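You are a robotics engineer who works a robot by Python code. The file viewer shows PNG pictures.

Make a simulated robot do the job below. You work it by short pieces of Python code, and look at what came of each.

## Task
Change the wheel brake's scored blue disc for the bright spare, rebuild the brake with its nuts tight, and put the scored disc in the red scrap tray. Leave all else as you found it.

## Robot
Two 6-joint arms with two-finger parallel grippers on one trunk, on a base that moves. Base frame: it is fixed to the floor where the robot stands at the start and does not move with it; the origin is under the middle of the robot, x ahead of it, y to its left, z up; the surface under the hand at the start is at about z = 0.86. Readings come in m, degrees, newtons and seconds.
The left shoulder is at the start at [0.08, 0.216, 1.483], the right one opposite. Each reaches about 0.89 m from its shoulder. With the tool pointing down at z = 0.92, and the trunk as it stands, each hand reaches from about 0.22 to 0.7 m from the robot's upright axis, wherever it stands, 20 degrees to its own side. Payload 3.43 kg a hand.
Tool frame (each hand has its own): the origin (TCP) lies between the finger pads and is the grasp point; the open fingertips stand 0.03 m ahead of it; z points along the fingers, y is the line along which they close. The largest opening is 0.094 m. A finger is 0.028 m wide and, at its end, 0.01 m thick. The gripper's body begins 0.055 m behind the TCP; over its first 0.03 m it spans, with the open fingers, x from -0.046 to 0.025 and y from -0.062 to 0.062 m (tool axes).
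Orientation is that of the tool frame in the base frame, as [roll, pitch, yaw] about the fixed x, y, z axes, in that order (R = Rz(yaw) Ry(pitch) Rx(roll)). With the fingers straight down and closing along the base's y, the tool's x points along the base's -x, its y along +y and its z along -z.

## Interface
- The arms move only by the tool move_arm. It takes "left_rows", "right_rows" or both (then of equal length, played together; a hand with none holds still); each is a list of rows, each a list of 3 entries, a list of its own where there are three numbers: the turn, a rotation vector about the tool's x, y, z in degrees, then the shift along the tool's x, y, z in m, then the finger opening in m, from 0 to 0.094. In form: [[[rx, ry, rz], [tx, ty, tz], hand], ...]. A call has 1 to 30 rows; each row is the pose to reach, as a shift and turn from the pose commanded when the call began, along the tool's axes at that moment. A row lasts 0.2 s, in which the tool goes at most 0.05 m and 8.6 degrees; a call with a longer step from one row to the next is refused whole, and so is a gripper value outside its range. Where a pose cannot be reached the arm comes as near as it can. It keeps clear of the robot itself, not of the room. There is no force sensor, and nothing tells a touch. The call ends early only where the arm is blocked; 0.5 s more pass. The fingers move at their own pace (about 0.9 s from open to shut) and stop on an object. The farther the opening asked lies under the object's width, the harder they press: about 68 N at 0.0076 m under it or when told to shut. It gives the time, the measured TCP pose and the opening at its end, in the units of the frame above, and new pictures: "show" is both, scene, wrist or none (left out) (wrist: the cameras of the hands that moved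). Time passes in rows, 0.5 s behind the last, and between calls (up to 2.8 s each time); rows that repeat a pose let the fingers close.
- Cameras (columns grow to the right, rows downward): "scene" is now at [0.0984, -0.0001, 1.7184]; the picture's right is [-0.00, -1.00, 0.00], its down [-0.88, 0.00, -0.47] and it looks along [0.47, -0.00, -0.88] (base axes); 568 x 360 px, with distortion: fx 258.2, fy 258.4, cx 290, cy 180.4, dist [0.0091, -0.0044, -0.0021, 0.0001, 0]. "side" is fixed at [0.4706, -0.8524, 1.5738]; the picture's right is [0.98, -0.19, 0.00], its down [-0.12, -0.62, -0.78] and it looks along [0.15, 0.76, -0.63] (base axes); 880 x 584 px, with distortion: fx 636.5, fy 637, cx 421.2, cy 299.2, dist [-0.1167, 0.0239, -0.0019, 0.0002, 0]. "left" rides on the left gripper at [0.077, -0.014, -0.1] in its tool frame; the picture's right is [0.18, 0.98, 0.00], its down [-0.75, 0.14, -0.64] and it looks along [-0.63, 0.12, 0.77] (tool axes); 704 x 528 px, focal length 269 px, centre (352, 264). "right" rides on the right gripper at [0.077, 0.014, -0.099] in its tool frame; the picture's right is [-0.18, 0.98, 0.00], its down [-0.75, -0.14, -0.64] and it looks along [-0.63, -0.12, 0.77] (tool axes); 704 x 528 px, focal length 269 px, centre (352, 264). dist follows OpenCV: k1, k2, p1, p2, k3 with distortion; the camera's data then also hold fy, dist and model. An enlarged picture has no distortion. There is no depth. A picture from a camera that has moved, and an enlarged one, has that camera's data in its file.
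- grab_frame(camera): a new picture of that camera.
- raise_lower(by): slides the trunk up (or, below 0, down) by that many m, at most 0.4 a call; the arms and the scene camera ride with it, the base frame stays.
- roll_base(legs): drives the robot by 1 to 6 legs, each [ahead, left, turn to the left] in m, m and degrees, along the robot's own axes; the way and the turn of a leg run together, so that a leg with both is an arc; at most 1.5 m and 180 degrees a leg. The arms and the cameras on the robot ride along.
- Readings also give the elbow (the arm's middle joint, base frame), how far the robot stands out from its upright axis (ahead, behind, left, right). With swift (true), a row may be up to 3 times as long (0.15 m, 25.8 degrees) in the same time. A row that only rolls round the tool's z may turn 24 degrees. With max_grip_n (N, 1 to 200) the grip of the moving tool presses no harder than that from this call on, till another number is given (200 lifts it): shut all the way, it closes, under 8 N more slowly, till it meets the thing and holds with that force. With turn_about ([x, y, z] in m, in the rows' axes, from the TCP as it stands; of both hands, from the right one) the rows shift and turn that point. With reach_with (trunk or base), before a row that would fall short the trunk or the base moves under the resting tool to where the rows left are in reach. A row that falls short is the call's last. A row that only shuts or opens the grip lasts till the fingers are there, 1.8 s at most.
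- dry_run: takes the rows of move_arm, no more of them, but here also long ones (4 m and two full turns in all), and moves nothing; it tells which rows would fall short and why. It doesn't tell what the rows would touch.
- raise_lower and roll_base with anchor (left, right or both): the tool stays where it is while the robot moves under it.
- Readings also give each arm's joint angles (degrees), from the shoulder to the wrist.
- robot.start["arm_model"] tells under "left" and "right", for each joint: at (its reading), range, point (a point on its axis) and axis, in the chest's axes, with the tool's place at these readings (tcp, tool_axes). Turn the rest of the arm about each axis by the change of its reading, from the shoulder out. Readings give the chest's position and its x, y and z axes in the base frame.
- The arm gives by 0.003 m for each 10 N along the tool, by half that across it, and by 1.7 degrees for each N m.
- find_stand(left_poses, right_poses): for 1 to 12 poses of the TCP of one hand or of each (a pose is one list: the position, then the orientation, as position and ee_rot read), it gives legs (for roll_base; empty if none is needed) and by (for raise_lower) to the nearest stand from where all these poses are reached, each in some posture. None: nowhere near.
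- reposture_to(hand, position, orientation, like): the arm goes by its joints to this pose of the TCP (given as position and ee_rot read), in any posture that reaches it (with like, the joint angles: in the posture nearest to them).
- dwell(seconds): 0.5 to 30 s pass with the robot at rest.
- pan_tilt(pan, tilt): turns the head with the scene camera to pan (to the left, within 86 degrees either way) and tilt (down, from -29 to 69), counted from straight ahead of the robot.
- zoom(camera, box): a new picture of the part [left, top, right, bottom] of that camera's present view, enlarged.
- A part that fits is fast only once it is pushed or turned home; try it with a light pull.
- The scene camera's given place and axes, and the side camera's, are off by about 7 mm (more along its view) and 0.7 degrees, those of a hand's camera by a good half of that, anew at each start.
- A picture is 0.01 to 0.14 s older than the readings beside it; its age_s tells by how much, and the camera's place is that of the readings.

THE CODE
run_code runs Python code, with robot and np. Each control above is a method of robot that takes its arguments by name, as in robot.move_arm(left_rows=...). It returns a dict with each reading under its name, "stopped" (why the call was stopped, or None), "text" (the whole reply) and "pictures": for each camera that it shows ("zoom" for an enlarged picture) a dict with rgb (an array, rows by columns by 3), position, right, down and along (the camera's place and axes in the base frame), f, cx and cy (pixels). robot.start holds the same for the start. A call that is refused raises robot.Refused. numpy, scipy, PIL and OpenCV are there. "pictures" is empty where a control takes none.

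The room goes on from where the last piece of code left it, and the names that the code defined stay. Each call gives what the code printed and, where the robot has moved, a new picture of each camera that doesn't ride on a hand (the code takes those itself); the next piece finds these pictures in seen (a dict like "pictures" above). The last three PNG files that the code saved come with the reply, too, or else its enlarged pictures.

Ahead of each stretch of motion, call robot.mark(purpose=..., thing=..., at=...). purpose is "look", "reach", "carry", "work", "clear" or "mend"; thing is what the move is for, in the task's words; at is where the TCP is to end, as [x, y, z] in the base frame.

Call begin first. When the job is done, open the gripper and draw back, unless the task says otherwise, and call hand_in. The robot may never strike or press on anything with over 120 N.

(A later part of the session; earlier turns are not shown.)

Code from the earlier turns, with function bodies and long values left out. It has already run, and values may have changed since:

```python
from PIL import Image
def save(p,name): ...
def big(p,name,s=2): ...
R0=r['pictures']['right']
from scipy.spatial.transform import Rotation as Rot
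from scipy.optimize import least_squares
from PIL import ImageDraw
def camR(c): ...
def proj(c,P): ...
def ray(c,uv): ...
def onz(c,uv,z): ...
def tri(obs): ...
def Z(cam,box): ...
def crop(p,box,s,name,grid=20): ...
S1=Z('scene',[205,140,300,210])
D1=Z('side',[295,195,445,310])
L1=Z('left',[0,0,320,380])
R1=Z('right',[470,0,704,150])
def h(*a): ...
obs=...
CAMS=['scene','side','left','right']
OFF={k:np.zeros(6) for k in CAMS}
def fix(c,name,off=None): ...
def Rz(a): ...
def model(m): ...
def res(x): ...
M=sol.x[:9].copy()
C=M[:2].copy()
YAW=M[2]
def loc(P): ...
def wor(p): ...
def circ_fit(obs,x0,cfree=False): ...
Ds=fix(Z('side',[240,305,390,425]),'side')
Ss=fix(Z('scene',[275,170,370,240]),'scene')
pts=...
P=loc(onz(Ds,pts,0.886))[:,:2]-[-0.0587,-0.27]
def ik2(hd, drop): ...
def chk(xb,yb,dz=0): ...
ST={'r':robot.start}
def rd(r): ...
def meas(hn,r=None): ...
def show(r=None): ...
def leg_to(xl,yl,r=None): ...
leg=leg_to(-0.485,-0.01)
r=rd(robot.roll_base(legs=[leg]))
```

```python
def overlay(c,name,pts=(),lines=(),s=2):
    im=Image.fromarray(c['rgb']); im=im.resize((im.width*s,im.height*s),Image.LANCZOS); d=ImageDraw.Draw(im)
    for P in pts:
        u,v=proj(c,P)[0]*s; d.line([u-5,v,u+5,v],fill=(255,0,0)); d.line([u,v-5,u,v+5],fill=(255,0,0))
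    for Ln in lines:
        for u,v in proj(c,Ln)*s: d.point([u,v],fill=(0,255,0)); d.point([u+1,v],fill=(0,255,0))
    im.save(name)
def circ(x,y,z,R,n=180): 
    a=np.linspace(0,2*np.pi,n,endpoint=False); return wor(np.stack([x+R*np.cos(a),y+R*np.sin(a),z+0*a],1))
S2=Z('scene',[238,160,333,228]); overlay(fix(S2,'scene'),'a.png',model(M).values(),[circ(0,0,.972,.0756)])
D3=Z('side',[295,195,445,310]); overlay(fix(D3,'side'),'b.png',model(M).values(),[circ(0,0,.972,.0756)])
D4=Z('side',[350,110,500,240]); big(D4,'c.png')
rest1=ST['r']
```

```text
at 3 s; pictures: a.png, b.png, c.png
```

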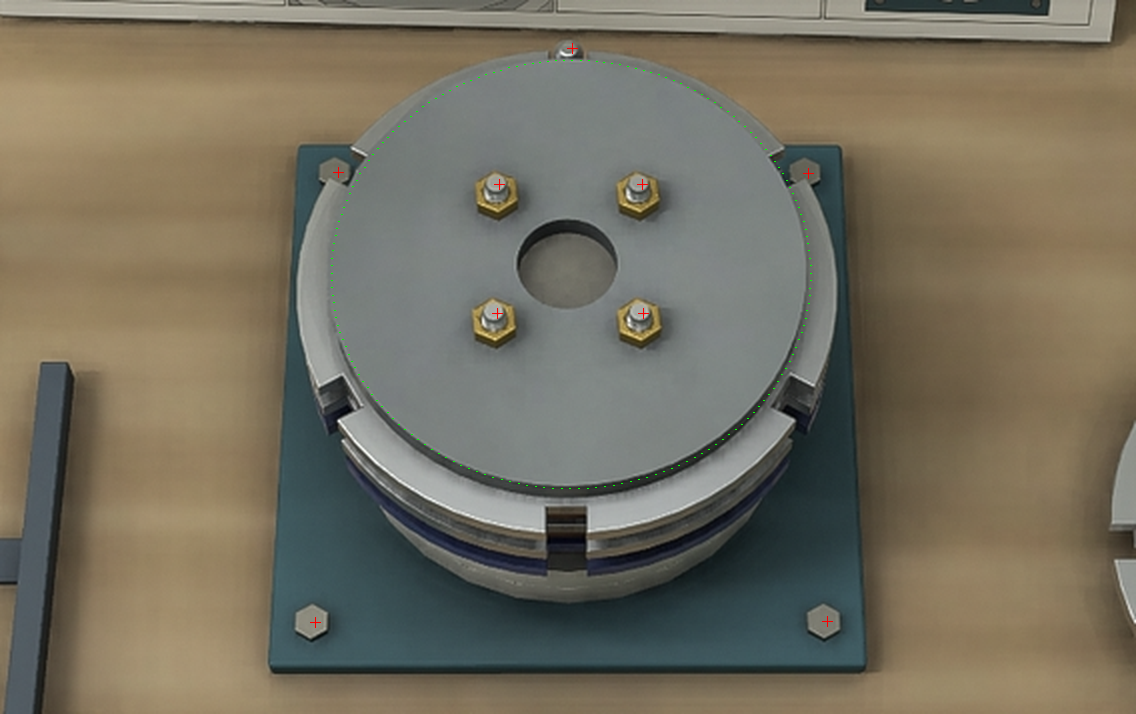

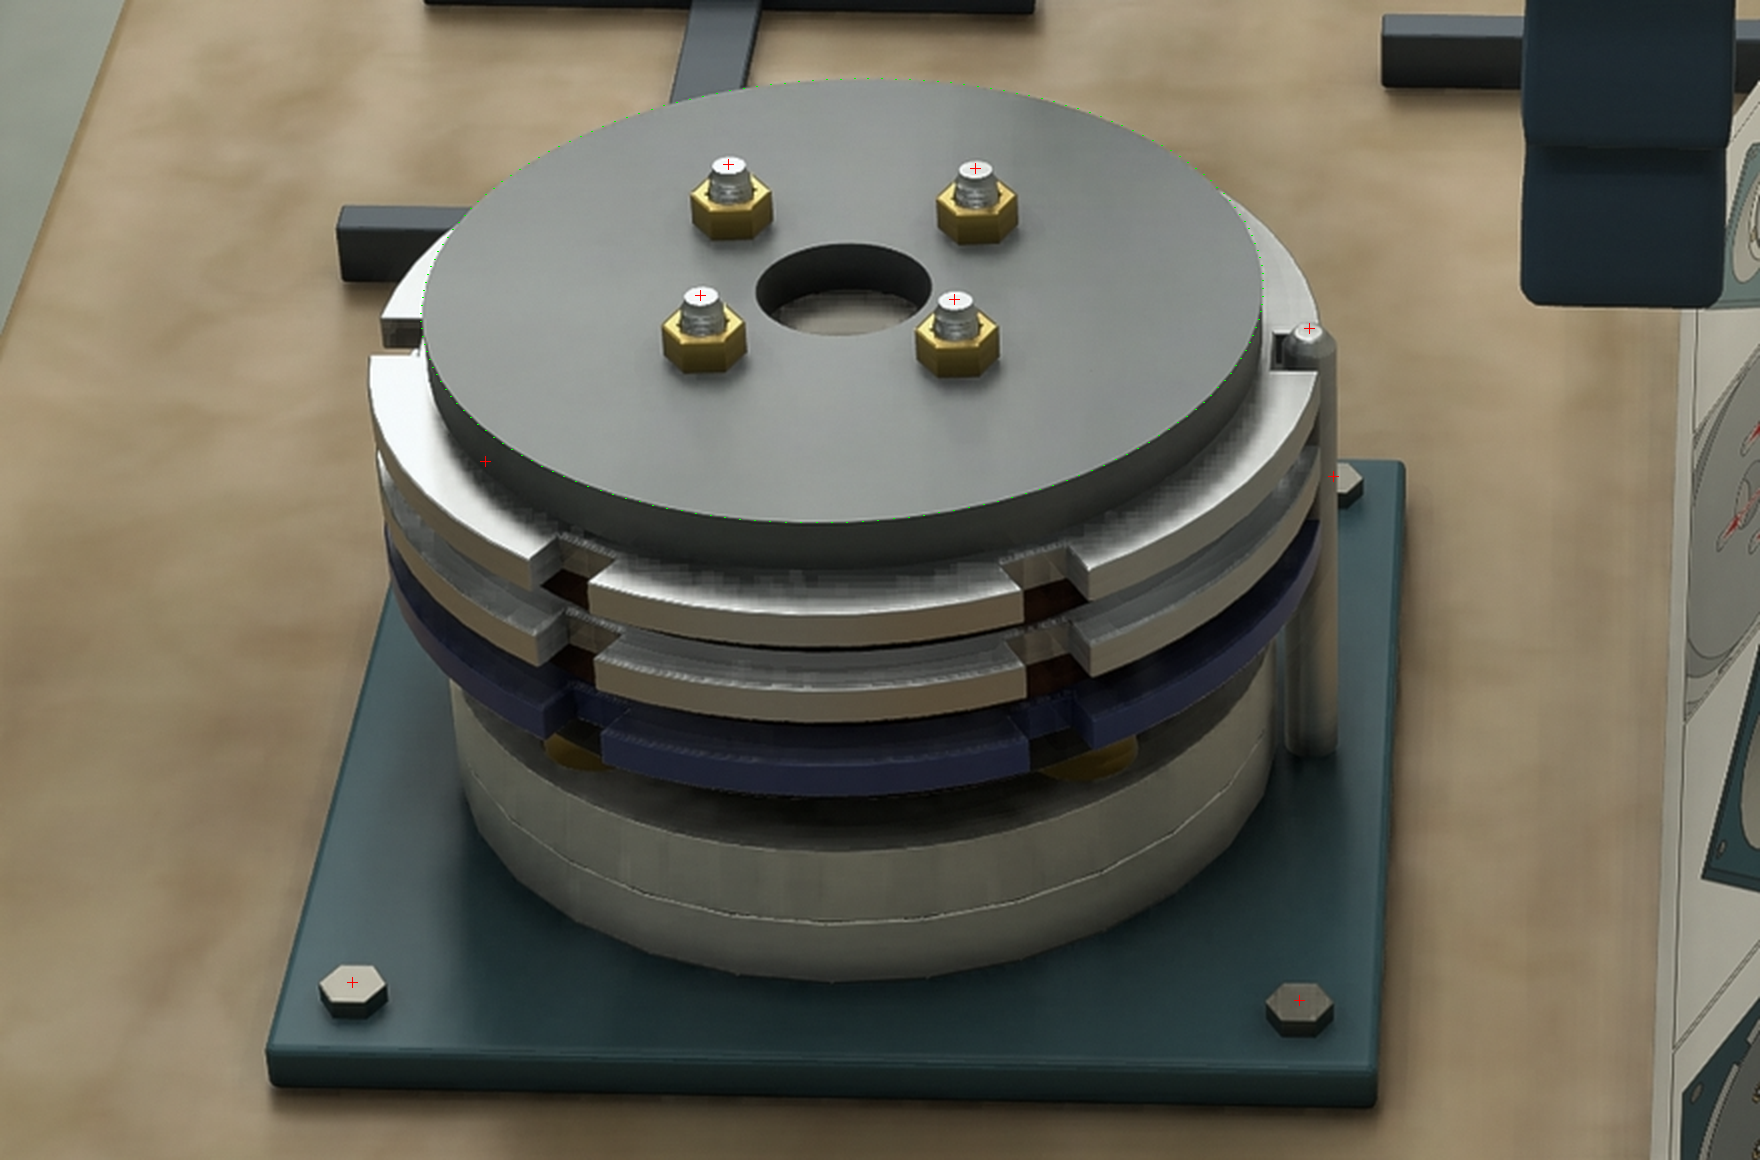

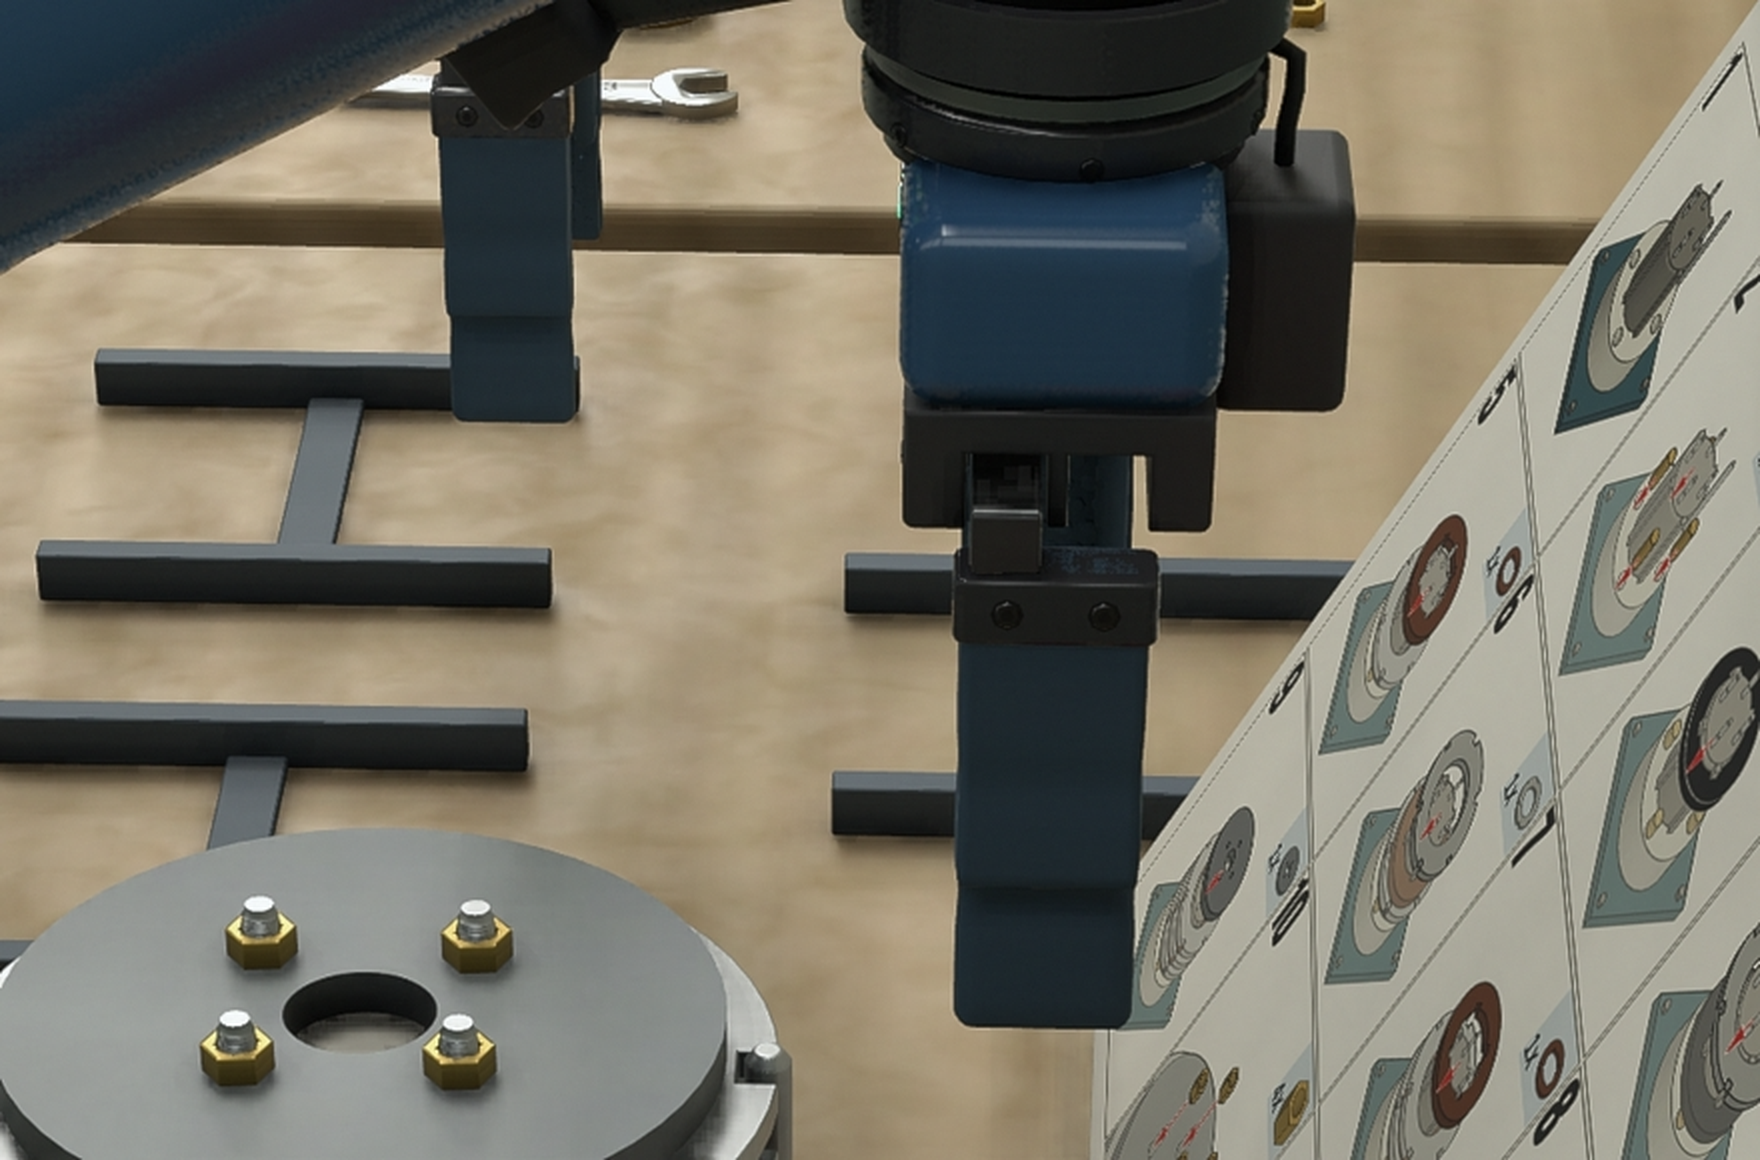

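```python
from scipy.interpolate import PchipInterpolator
RX=np.diag([1.,-1,-1])
def Rw(psi): return Rz(psi+YAW)@RX
CMD={}
def sync(hn,psi=None):
    p,R=meas(hn); ps=(np.degrees(np.arctan2(R[1,0],R[0,0]))-YAW)%360
    CMD[hn]=np.r_[loc(p)[0],ps if psi is None else psi,ST['r'][hn+'_grip_width']]
sync('left',180.0); sync('right',180.0)
def torows(hn,poses):
    c=CMD[hn]; R0=Rz(c[3])@RX
    return [[[0.,0.,float(-(q[3]-c[3]))],(R0.T@(np.array(q[:3])-c[:3])).tolist(),float(np.clip(q[4],0,0.094))] for q in poses]
LOG=[]
def run(left=None,right=None,**kw):
    a={}
    if left is not None: a['left_rows']=torows('left',left)
    if right is not None: a['right_rows']=torows('right',right)
    r=rd(robot.move_arm(**a,**kw))
    if left is not None: CMD['left']=np.array(left[-1],float)
    if right is not None: CMD['right']=np.array(right[-1],float)
    LOG.append(({k:v.copy() for k,v in CMD.items()},{k:v for k,v in r.items() if k!='pictures'}))
    extra=[l for l in r['text'].split('\n') if not any(l.startswith(s) for s in('time_s','left_','right_','trunk travel','robot x','stands out','chest','head pan'))]
    if extra: print('TEXT:',extra)
    return r
def err(hn,pr=True):
    p,R=meas(hn); c=CMD[hn]; e=(loc(p)[0]-c[:3])*1000
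    rv=np.degrees(Rot.from_matrix(Rz(-YAW)@R@(Rz(c[3])@RX).T).as_rotvec())
    if pr: print(hn,'cmd',c.round(4),'err mm',e.round(1),'rot',rv.round(2),'w',ST['r'][hn+'_grip_width'],'j7',ST['r'][hn+'_joint angles'][6],'t',ST['r']['time_s'])
    return e,rv
def path(start,wps,v=0.04,wv=8.3,n=None,ease=True):
    W=np.array([start]+list(wps),float)
    seg=np.maximum(np.maximum(np.linalg.norm(np.diff(W[:,:3],axis=0),axis=1)/v,abs(np.diff(W[:,3]))/wv),0.3)
    s=np.r_[0,np.cumsum(seg)]; f=PchipInterpolator(s,W) if len(W)>2 else (lambda t:W[0]+np.outer(np.array(t)/s[-1],W[1]-W[0]))
    tt=np.linspace(0,s[-1],600); Q=f(tt)
    ds=np.maximum(np.maximum(np.linalg.norm(np.diff(Q[:,:3],axis=0),axis=1)/v,abs(np.diff(Q[:,3]))/wv),1e-6); S=np.r_[0,np.cumsum(ds)]
    N=n or int(np.ceil(S[-1]+(1 if ease else 0)-1e-9)); N=max(N,1)
    w=np.ones(N)
    if ease and N>2: w[0]=w[-1]=0.5
    u=np.cumsum(w)/w.sum()*S[-1]
    return [q for q in f(np.interp(u,S,tt))]
NUT={'FL':np.array([.0225,.0225]),'FR':np.array([.0225,-.0225]),'NL':np.array([-.0225,.0225]),'NR':np.array([-.0225,-.0225])}
robot.mark(purpose='reach',thing='first nut',at=wor([.0225,.0225,1.003])[0].tolist())
P=path(CMD['left'],[[.02,.15,1.033,90,.06],[.0225,.0225,1.027,0,.03]]); print(len(P))
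r=run(left=P,show='wrist'); err('left'); show()
L2=r['pictures']['left']; rL2=ST['r']; big(L2,'a.png')
L2z=Z('left',[230,130,470,310]); big(L2z,'b.png')
D5=Z('side',[295,150,445,265]); big(D5,'c.png')
```

```text
23
TEXT: ["left joints allow a turn about the tool's z of: [10.0, -320.0]"]
left cmd [0.0225 0.0225 1.027  0.     0.03  ] err mm [-0.7 -2.5  1.4] rot [ 0.1  -0.   -0.15] w 0.0298 j7 -157.0 t 9.3
left loc [0.0218 0.02   1.0284] psi 359.85 zaxis [ 0.      0.0017 -1.    ] w 0.0298 j [-23.3, 18.6, 0.0, 89.5, -0.2, -108.2, -157.0]
right loc [ 0.1398 -0.1467  1.1228] psi 179.95 zaxis [ 0.      0.0017 -1.    ] w 0.0941 j [-8.5, 36.5, 0.0, 77.9, 0.0, -114.3, 8.5]
t 9.3 base [0.0856, 0.2267, -12.8] chest [0.0877, 0.2281, 1.502]
at 9 s; pictures: scene, side, a.png, b.png, c.png
```

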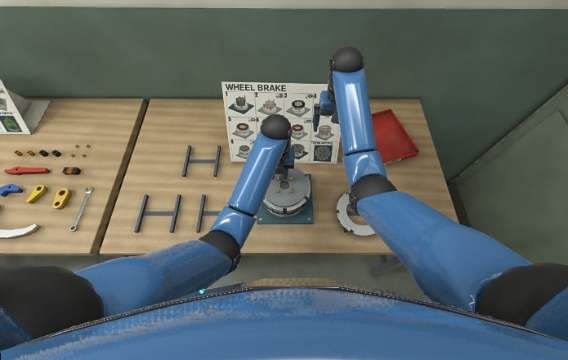

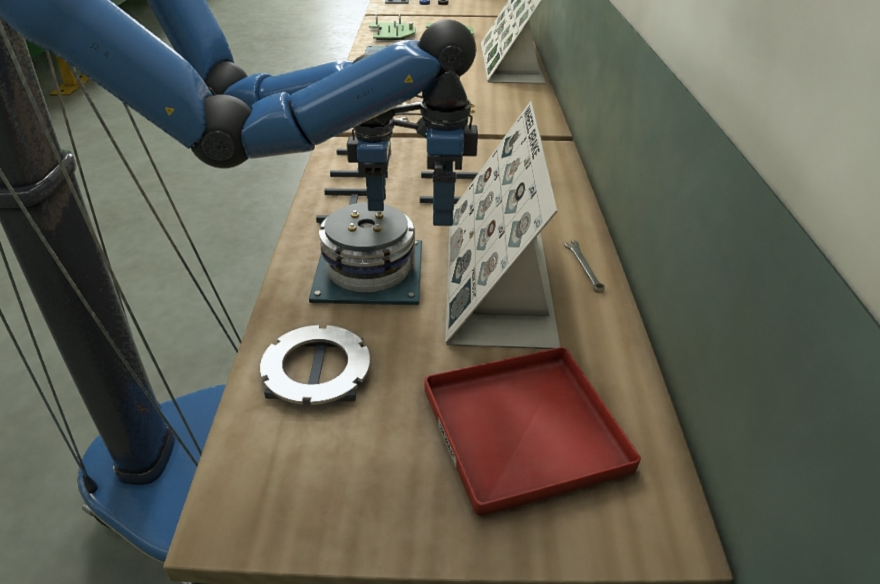

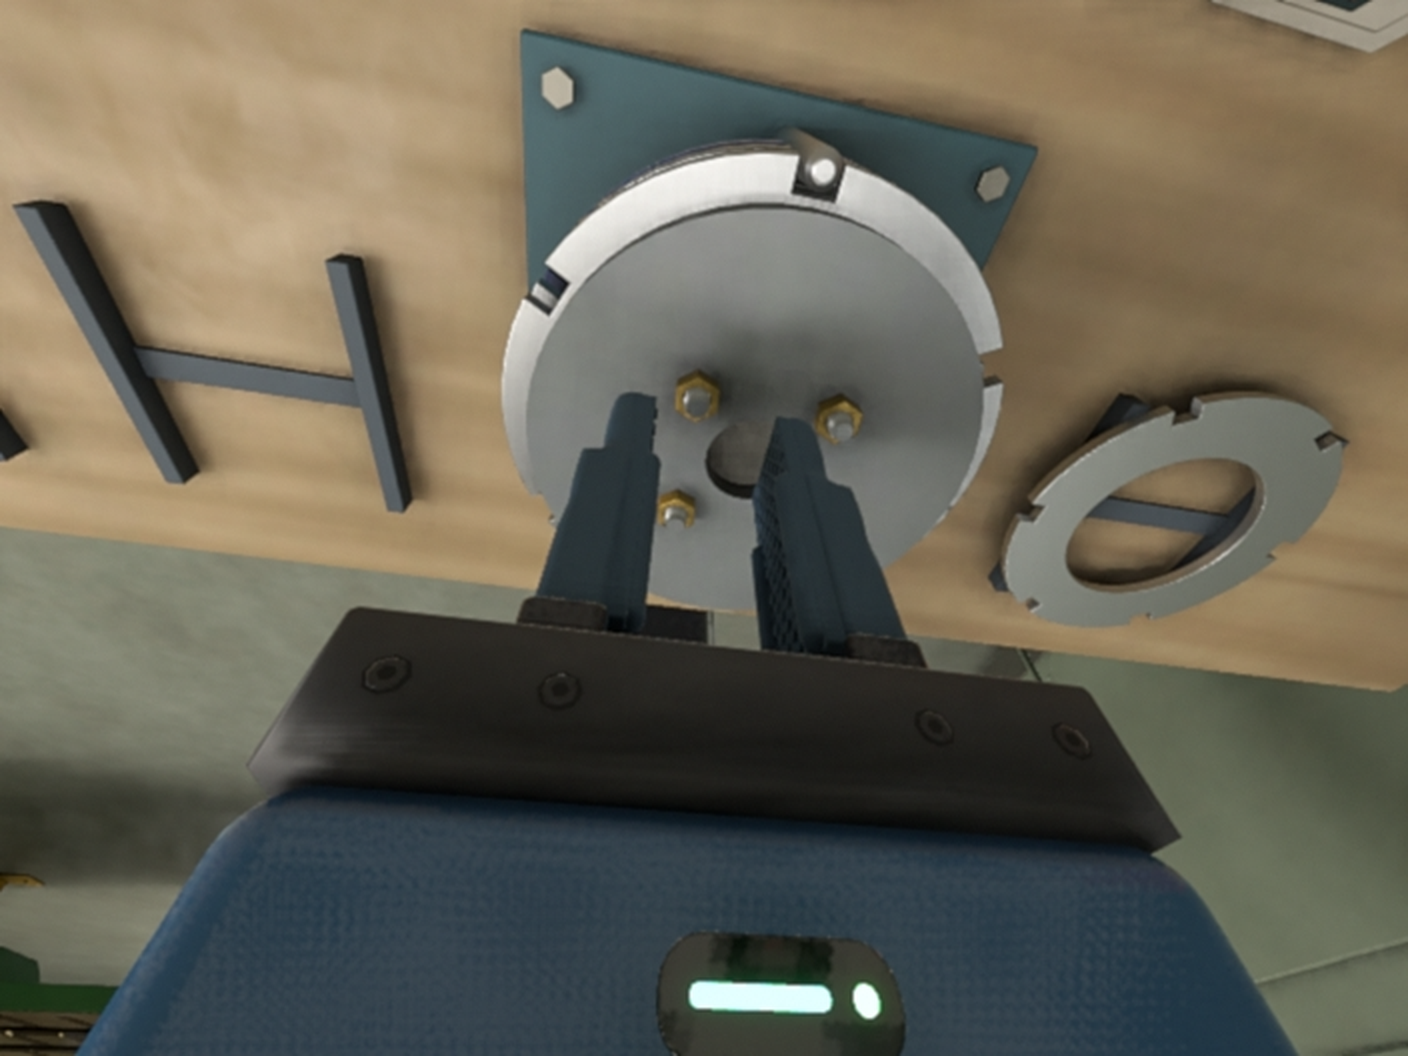

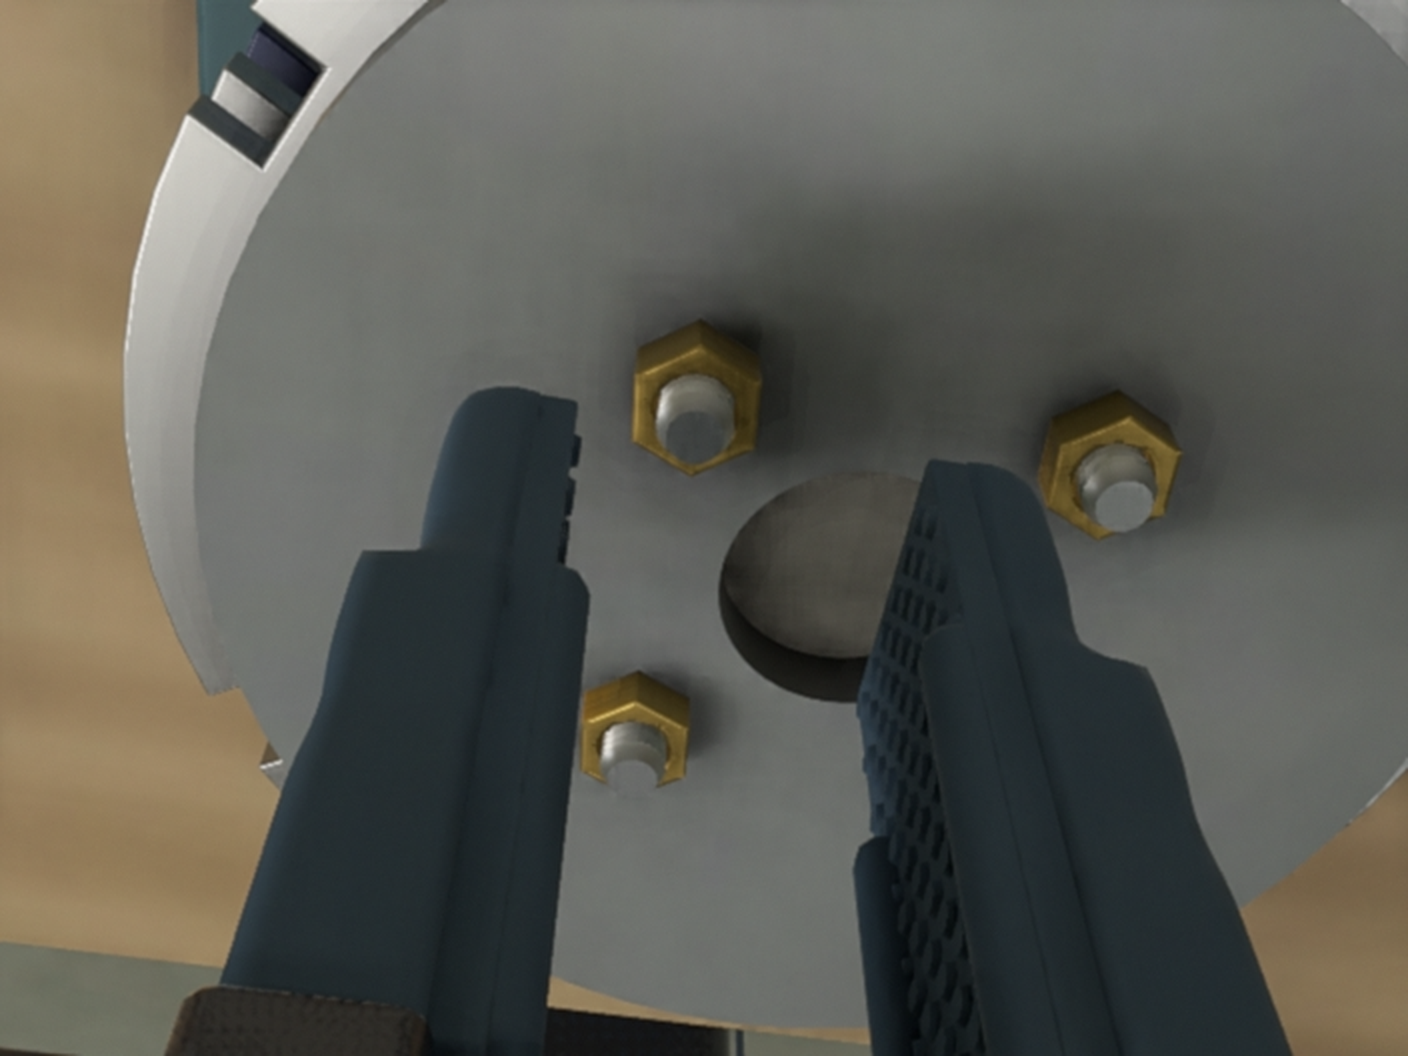

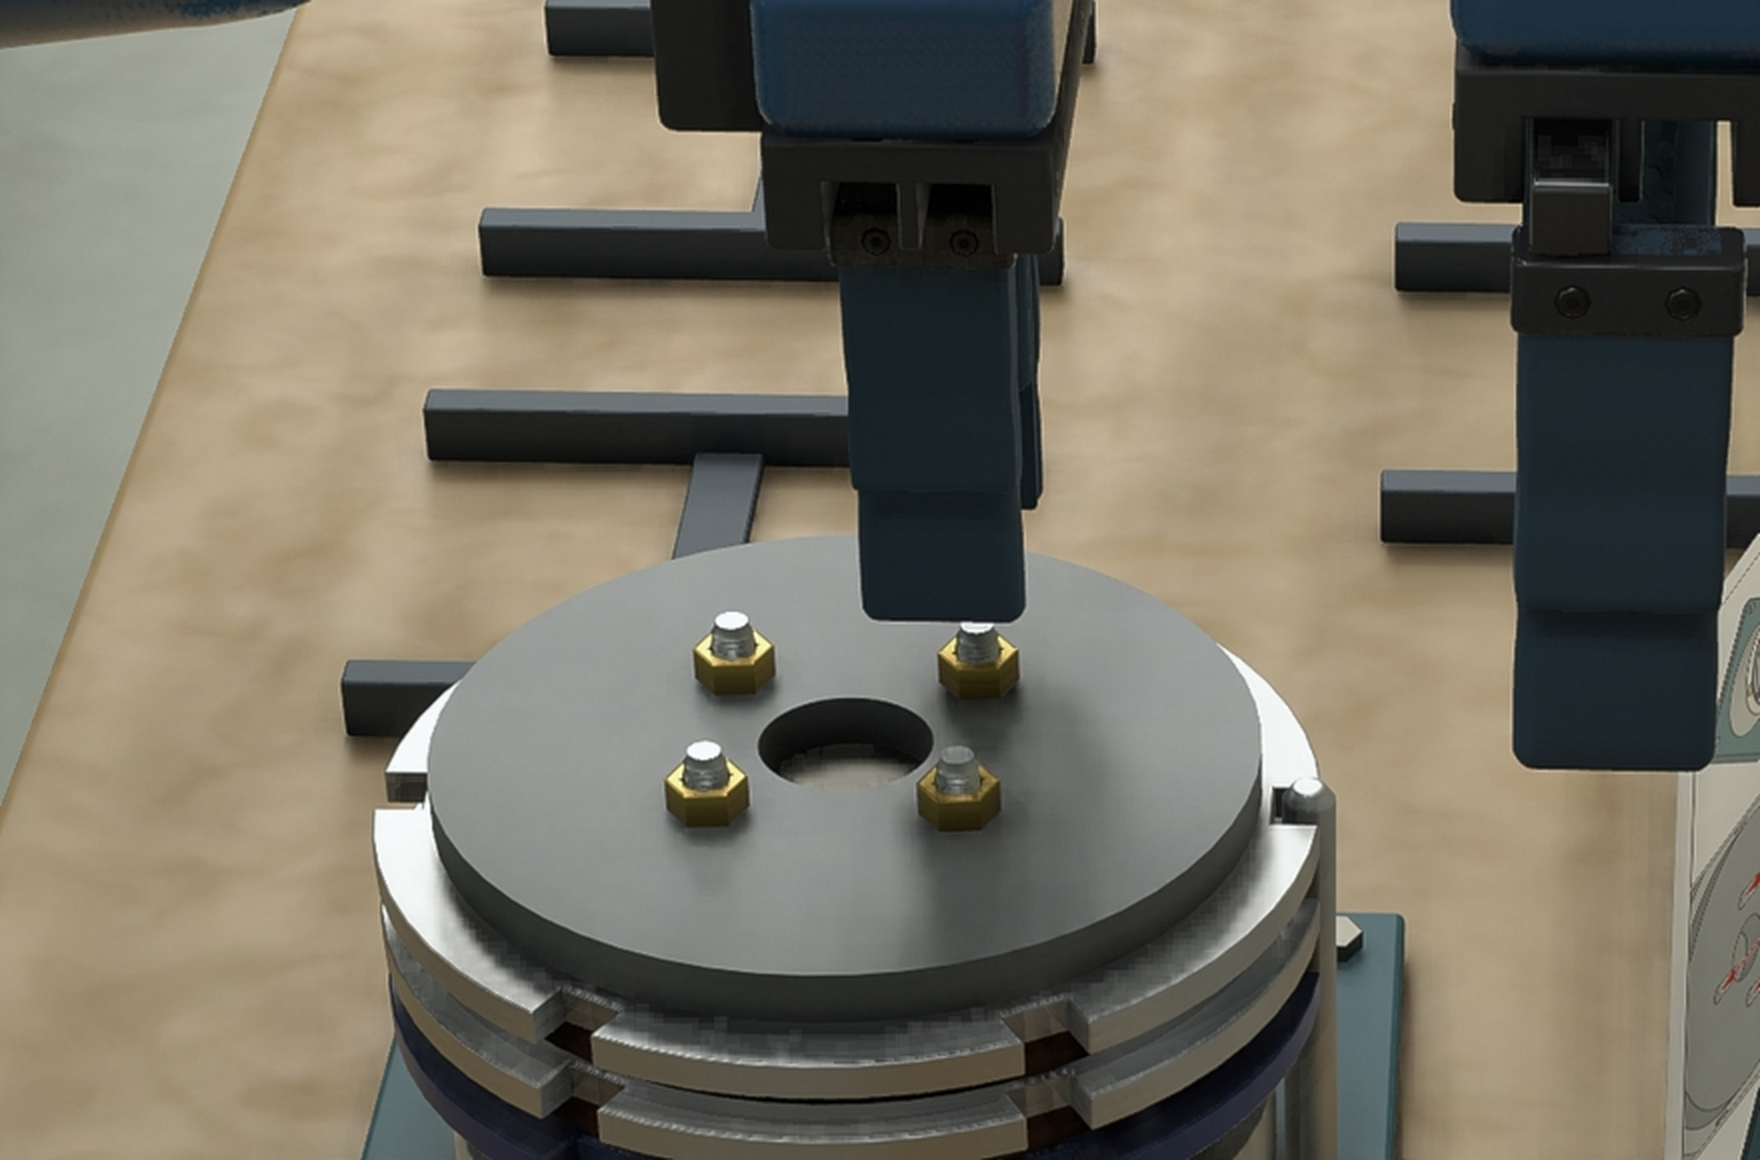

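```python
rS=robot.start
obs2=obs+[('scene',S2,'sFL',h(496,183)),('scene',S2,'sFR',h(639,183)),('scene',S2,'sNL',h(494,312)),('scene',S2,'sNR',h(639,312)),('scene',S2,'pin',h(569,47)),('scene',S2,'bNL',h(311,621)),('scene',S2,'bNR',h(824,620)),
 ('side',D3,'pin',h(1309,332)),
 ('left',L2z,'sFL',h(693,436)),('left',L2z,'sFR',h(1124,505)),('left',L2z,'sNL',h(632,779)),
 ('left',L2,'pin',h(822,171)),('left',L2,'bFL',h(557,88)),('left',L2,'bFR',h(993,184))]
# finger features: (camera, picture, reading, hand, kind, side, uv)
fobs=[('left',L2z,rL2,'left','pad',-1,h(577,402)),('left',L2z,rL2,'left','pad',1,h(930,461)),('left',L1,rS,'left','pad',-1,h(734,524)),('left',L1,rS,'left','pad',1,h(1240,607)),
 ('right',R0,rS,'right','pad',-1,h(504,433)),('right',R0,rS,'right','pad',1,h(884,365)),
 ('side',D1,rS,'right','out',-1,h(1544,836)),('side',D4,rest1,'right','out',-1,h(1042,1026)),('side',D4,rest1,'left','out',-1,h(514,421)),
 ('side',D5,rL2,'left','out',1,h(943,620)),('side',D5,rL2,'right','out',-1,h(1612,769))]
def ba(obs,fobs,x_init=None):
    keys=[]
    def key(k,c): return (k,)+tuple(np.round(c['position'],4))
    for o in obs:
        if o[0]!='side' and key(o[0],o[1]) not in keys: keys.append(key(o[0],o[1]))
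    n0=9+24+4
    def res(x):
        m=model(x[:9]); r=[]
        offs={k:x[9+6*i:15+6*i] for i,k in enumerate(CAMS)}; fx,fz,fd,fo=x[33:37]
        for k,c,n,uv in obs:
            o=offs[k]+(x[n0+6*keys.index(key(k,c)):][:6] if k!='side' else 0)
            r+=list((proj(fix(c,k,o),m[n])[0]-uv)/0.7)
        for k,c,rr,hn,kind,sg,uv in fobs:
            p,R=meas(hn,rr); w=rr[hn+'_grip_width']
            t=np.array([fx,sg*(w/2+fd),fz]) if kind=='pad' else np.array([0,sg*(w/2+fo),0.03])
            P=p+R@t; s=c['f']*(0.0003 if kind=='pad' else 0.0005)/np.linalg.norm(P-c['position'])
            r+=list((proj(fix(c,k,offs[k]),P)[0]-uv)/max(s,0.7))
        for k in CAMS:
            s=1 if k in('scene','side') else 0.55
            r+=list(offs[k][:3]/(np.array([.004,.004,.006])*s))+list(offs[k][3:]/(np.radians(.45)*s))
        r+=[(fx-.013)/.001,(fz-.0295)/.0007,fd/.0007,(fo-.008)/.0015]
        r+=list((x[n0:].reshape(-1,6)/np.array([.0004]*3+[.001]*3)).ravel())
        return np.array(r)
    x0=np.r_[M,np.concatenate([OFF[k] for k in CAMS]),.013,.0295,0,.008,np.zeros(6*len(keys))]
    s=least_squares(res,x0,x_scale=np.r_[.01,.01,1,[.01]*(len(x0)-3)])
    print('model',s.x[:9]); print('sd',np.sqrt(np.diag(np.linalg.inv(s.jac.T@s.jac)))[:9]); print(s.x[9:33].reshape(4,6)); print('finger',s.x[33:37]); print('res',s.fun[:2*len(obs)].round(1)); print(s.fun[2*len(obs):2*len(obs)+2*len(fobs)].round(1)); print(s.fun[2*len(obs)+2*len(fobs):].round(1))
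    print('centre in loc',loc(np.r_[s.x[:2],0])[0]*1000)
    return s
sol2=ba(obs2,fobs)
```

```text
model [  0.5647   0.1336 -12.5908   0.0226   0.9818   0.0853   0.8749   0.0843   0.9624]
sd [0.0003 0.0003 0.1226 0.0001 0.0007 0.0002 0.0008 0.0002 0.0007]
[[-0.0021 -0.0008 -0.0003  0.0007  0.005  -0.0038]
 [ 0.0024 -0.0011 -0.0081  0.0077 -0.0009 -0.0045]
 [-0.0015  0.0004  0.001   0.0049 -0.0009  0.0065]
 [ 0.0015 -0.0004  0.0059 -0.0059  0.0018  0.0022]]
finger [0.0136 0.0289 0.001  0.0085]
res [-0.1 -0.4  0.1  0.2  0.   0.1 -0.6  0.1 -0.  -0.3  0.4  0.2 -0.2  0.2  0.5 -0.2 -0.4  0.6 -0.   0.6 -0.4 -0.6  0.5 -0.3  0.1  0.2 -0.1  0.3  0.8  0.5 -0.
 -0.4 -0.3 -0.  -0.9 -0.2  0.4  0.8 -0.2 -0.6  0.  -0.  -0.3  0.1 -0.3 -0.4  0.4 -0.3 -0.3  0.7  0.5 -0.2 -0.   0.4 -0.2 -0.5  0.3  0.2 -0.4  0.1 -0.8  0.1
  1.6 -0.9  0.  -0.1  0.4  0. ]
[-2.  -0.2 -1.  -0.3  2.2  0.3  0.8  0.3 -0.2 -0.8  0.   0.7  1.  -0.9 -0.9  0.2  0.8 -0.7 -0.4  0.1  0.5  0.7]
[-0.5 -0.2 -0.   0.1  0.6 -0.5  0.6 -0.3 -1.4  1.  -0.1 -0.6 -0.7  0.2  0.3  1.1 -0.2  1.5  0.7 -0.2  1.8 -1.4  0.4  0.5  0.6 -0.9  1.4  0.3 -0.1 -0.1 -0.1
  0.3 -0.   0.  -0.2 -0.1  0.3  0.2 -0.1 -0.2  0.3  0.1  0.2 -0.4  0.2 -0.1  0.   0.1  0.1 -0.3  0.1 -0.1 -0.1  0.2 -0.8  0.1 -0.2  0.5]
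centre in loc [2.5659 1.061  0.    ]
at 9 s; pictures: none, as the robot has not moved
```

```python
def adopt(s):
    global M,C,YAW
    M=s.x[:9].copy(); C=M[:2].copy(); YAW=M[2]
    for i,k in enumerate(CAMS): OFF[k]=s.x[9+6*i:15+6*i].copy()
adopt(sol2)
sync('left',0.0); sync('right',180.0); CMD['left'][3]=-0.1; print(CMD)
d1=fix(D1,'side'); s1=fix(S1,'scene'); r1=fix(R1,'right')
print('top plate top',circ_fit([(d1,[(423,318),(860,79),(1262,300),(820,522),(560,475)]),(s1,[(309,230),(765,210),(540,427)]),(r1,[(974,300),(1040,0),(1050,600),(1300,675)])],[0.075,0.97]))
for nm,pts in dict(R3t=[(589,581),(800,615),(1023,591),(1087,571),(530,560)],R3b=[(590,611),(800,646),(1024,622),(1088,601),(531,588)],R2t=[(595,658),(800,692),(1026,667),(1090,647),(536,637)],R2b=[(596,688),(800,723),(1027,697),(1091,677),(537,666)],Bt=[(602,733),(1028,742),(1092,720),(543,712)],Bb=[(603,762),(800,796),(1029,771),(1092,748),(544,739)]).items():
    s=least_squares(lambda z:(np.linalg.norm(loc(onz(d1,np.array(pts)/2,z[0]))[:,:2],axis=1)-0.0857)*1000,[0.95]); print(nm,s.x,s.fun.round(1))
ZN=1.001
NUT={k:np.sign(v)*0.0226 for k,v in NUT.items()}
x,y=NUT['FL']
P=path(CMD['left'],[[x,y,1.016,0,.026],[x,y,ZN,0,.024]],v=0.008); P+=[np.r_[x,y,ZN,0,.024],np.r_[x,y,ZN,0,0.0]]
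r=run(left=P,show='none'); err('left')
L3=Z('left',[230,130,470,310]); save(L3,'a.png'); D6=Z('side',[310,170,430,260]); save(D6,'b.png')
```

```text
{'left': array([ 0.0193,  0.0189,  1.0284, -0.1   ,  0.0298]), 'right': array([  0.1371,  -0.1479,   1.1228, 180.    ,   0.0941])}
top plate top (array([0.0759, 0.9696]), array([-0.41, -0.1 ,  0.  , -0.16,  0.1 ,  0.16, -0.16,  0.1 , -0.23, -0.27,  0.95,  0.01]))
R3t [0.9571] [-0.5  0.1  0.4  0.1 -0.2]
R3b [0.9508] [-0.4  0.2  0.5  0.  -0.5]
R2t [0.941] [-0.3  0.1  0.1 -0.   0.1]
R2b [0.9345] [-0.3  0.3  0.  -0.1 -0. ]
Bt [0.9251] [-0.2  0.2 -0.4  0.3]
Bb [0.9188] [ 0.   0.3  0.2 -0.7  0.1]
TEXT: ["left joints allow a turn about the tool's z of: [10.0, -330.0]"]
left cmd [0.0226 0.0226 1.001  0.     0.    ] err mm [ 1.2  0.9 -1.4] rot [0.2  0.1  0.49] w 0.0122 j7 -156.8 t 11.5
at 12 s; pictures: scene, side, a.png, b.png
```

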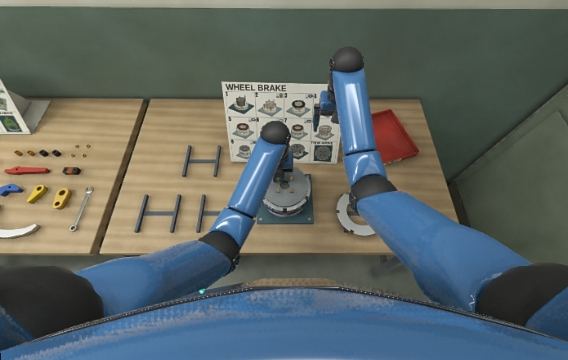

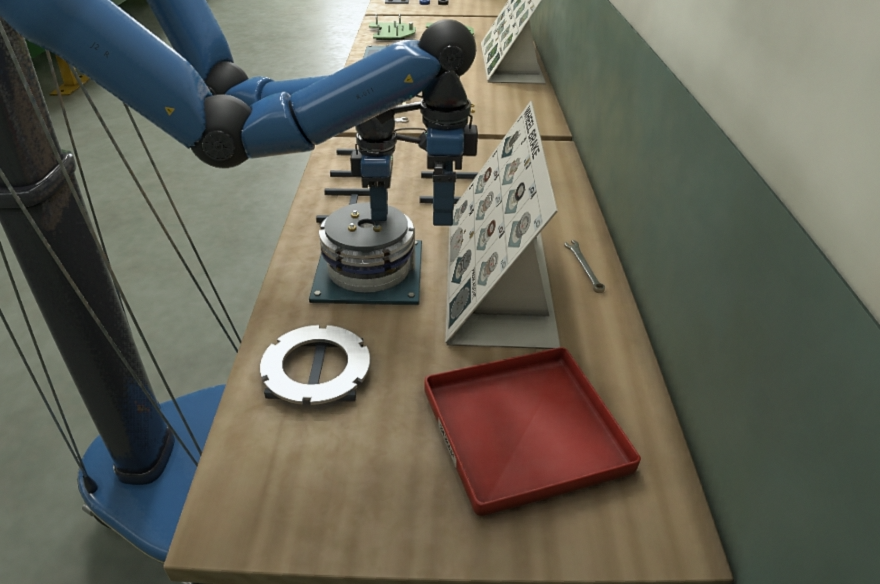

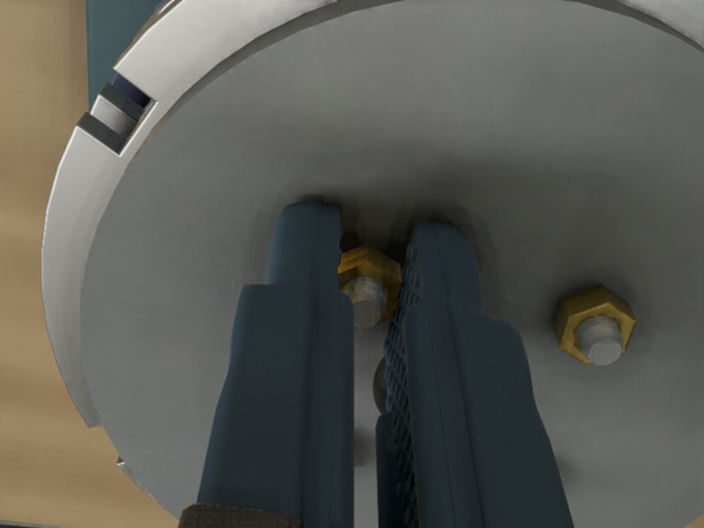

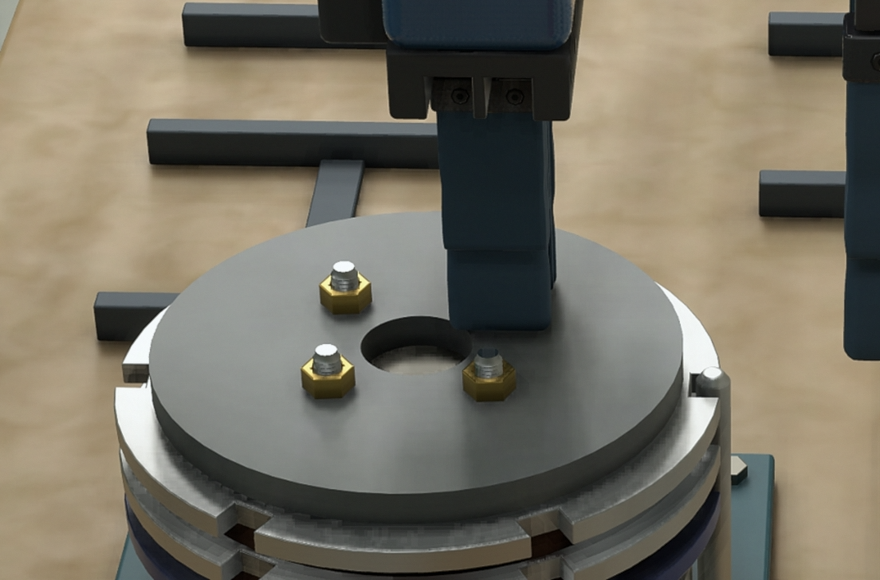

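```python
robot.mark(purpose='work',thing='first nut (unscrew)',at=wor([x,y,1.002])[0].tolist())
P=[np.r_[x-0.0005,y,ZN+0.0006*a/60,a,0.] for a in (6,14,22,30,38,46,54,60)]
r=run(left=P); err('left')
L4=Z('left',[230,130,470,310]); save(L4,'a.png'); D7=Z('side',[310,170,430,260]); save(D7,'b.png')
```

```text
TEXT: ["left joints allow a turn about the tool's z of: [70.0, -270.0]"]
left cmd [ 0.0221  0.0226  1.0016 60.      0.    ] err mm [ 1.2  1.  -1.9] rot [ 0.04 -0.14 -0.21] w 0.0116 j7 -97.3 t 13.5
at 13 s; pictures: scene, side, a.png, b.png
```

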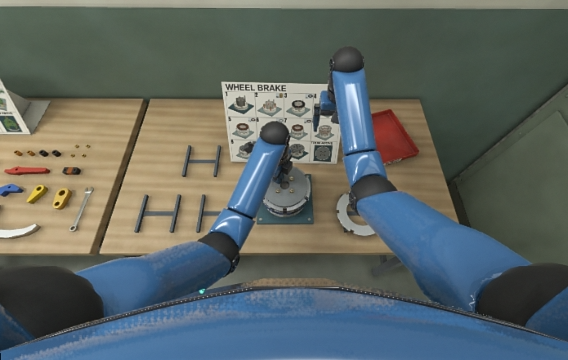

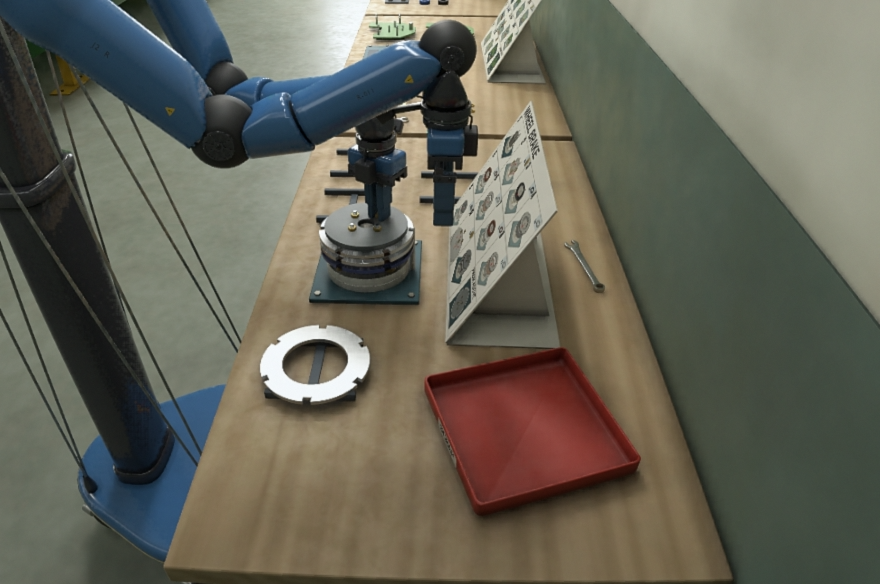

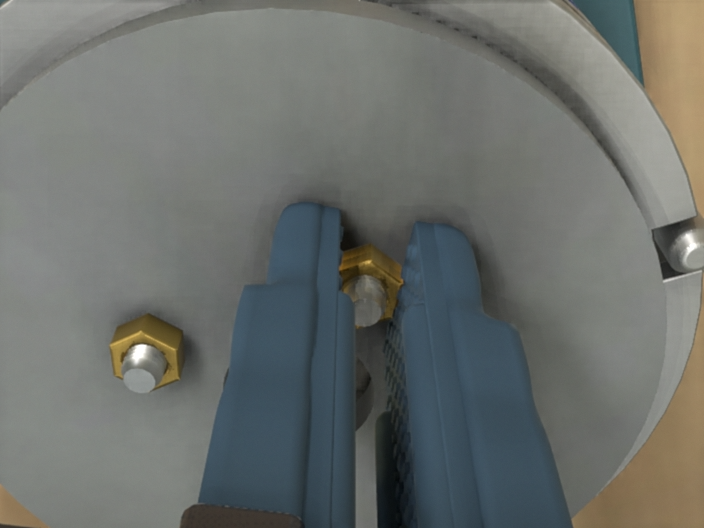

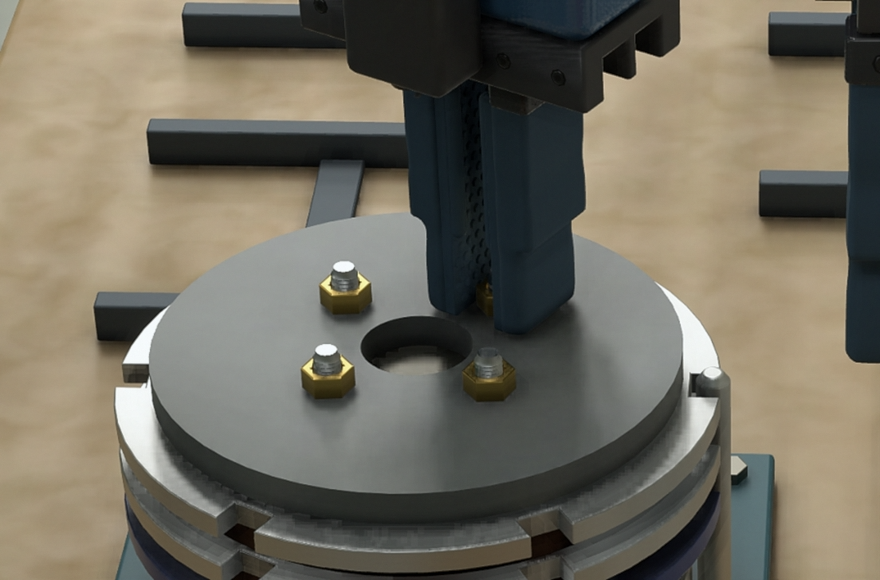

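```python
def turnrows(q0,psi1,z1,w,step=23.5,xy=None):
    n=int(np.ceil(abs(psi1-q0[3])/step-1e-9)); xy=q0[:2] if xy is None else np.array(xy)
    return [np.r_[q0[:2]+(xy-q0[:2])*i/n,q0[2]+(z1-q0[2])*i/n,q0[3]+(psi1-q0[3])*i/n,w] for i in range(1,n+1)]
P=turnrows(CMD['left'],310,ZN+0.002,0.)
try: r=run(left=P)
except robot.Refused as e: print('refused',e); r=run(left=P,swift=True)
err('left'); rL5=ST['r']
L5=Z('left',[230,130,470,310]); big(L5,'a.png'); D8=Z('side',[310,170,430,260]); big(D8,'b.png')
```

```text
TEXT: ["left joints allow a turn about the tool's z of: [320.0, -20.0]"]
left cmd [  0.0221   0.0226   1.003  310.       0.    ] err mm [ 1.6  0.7 -2.2] rot [ 0.   -0.   -0.11] w 0.0116 j7 152.7 t 16.1
at 16 s; pictures: scene, side, a.png, b.png
```

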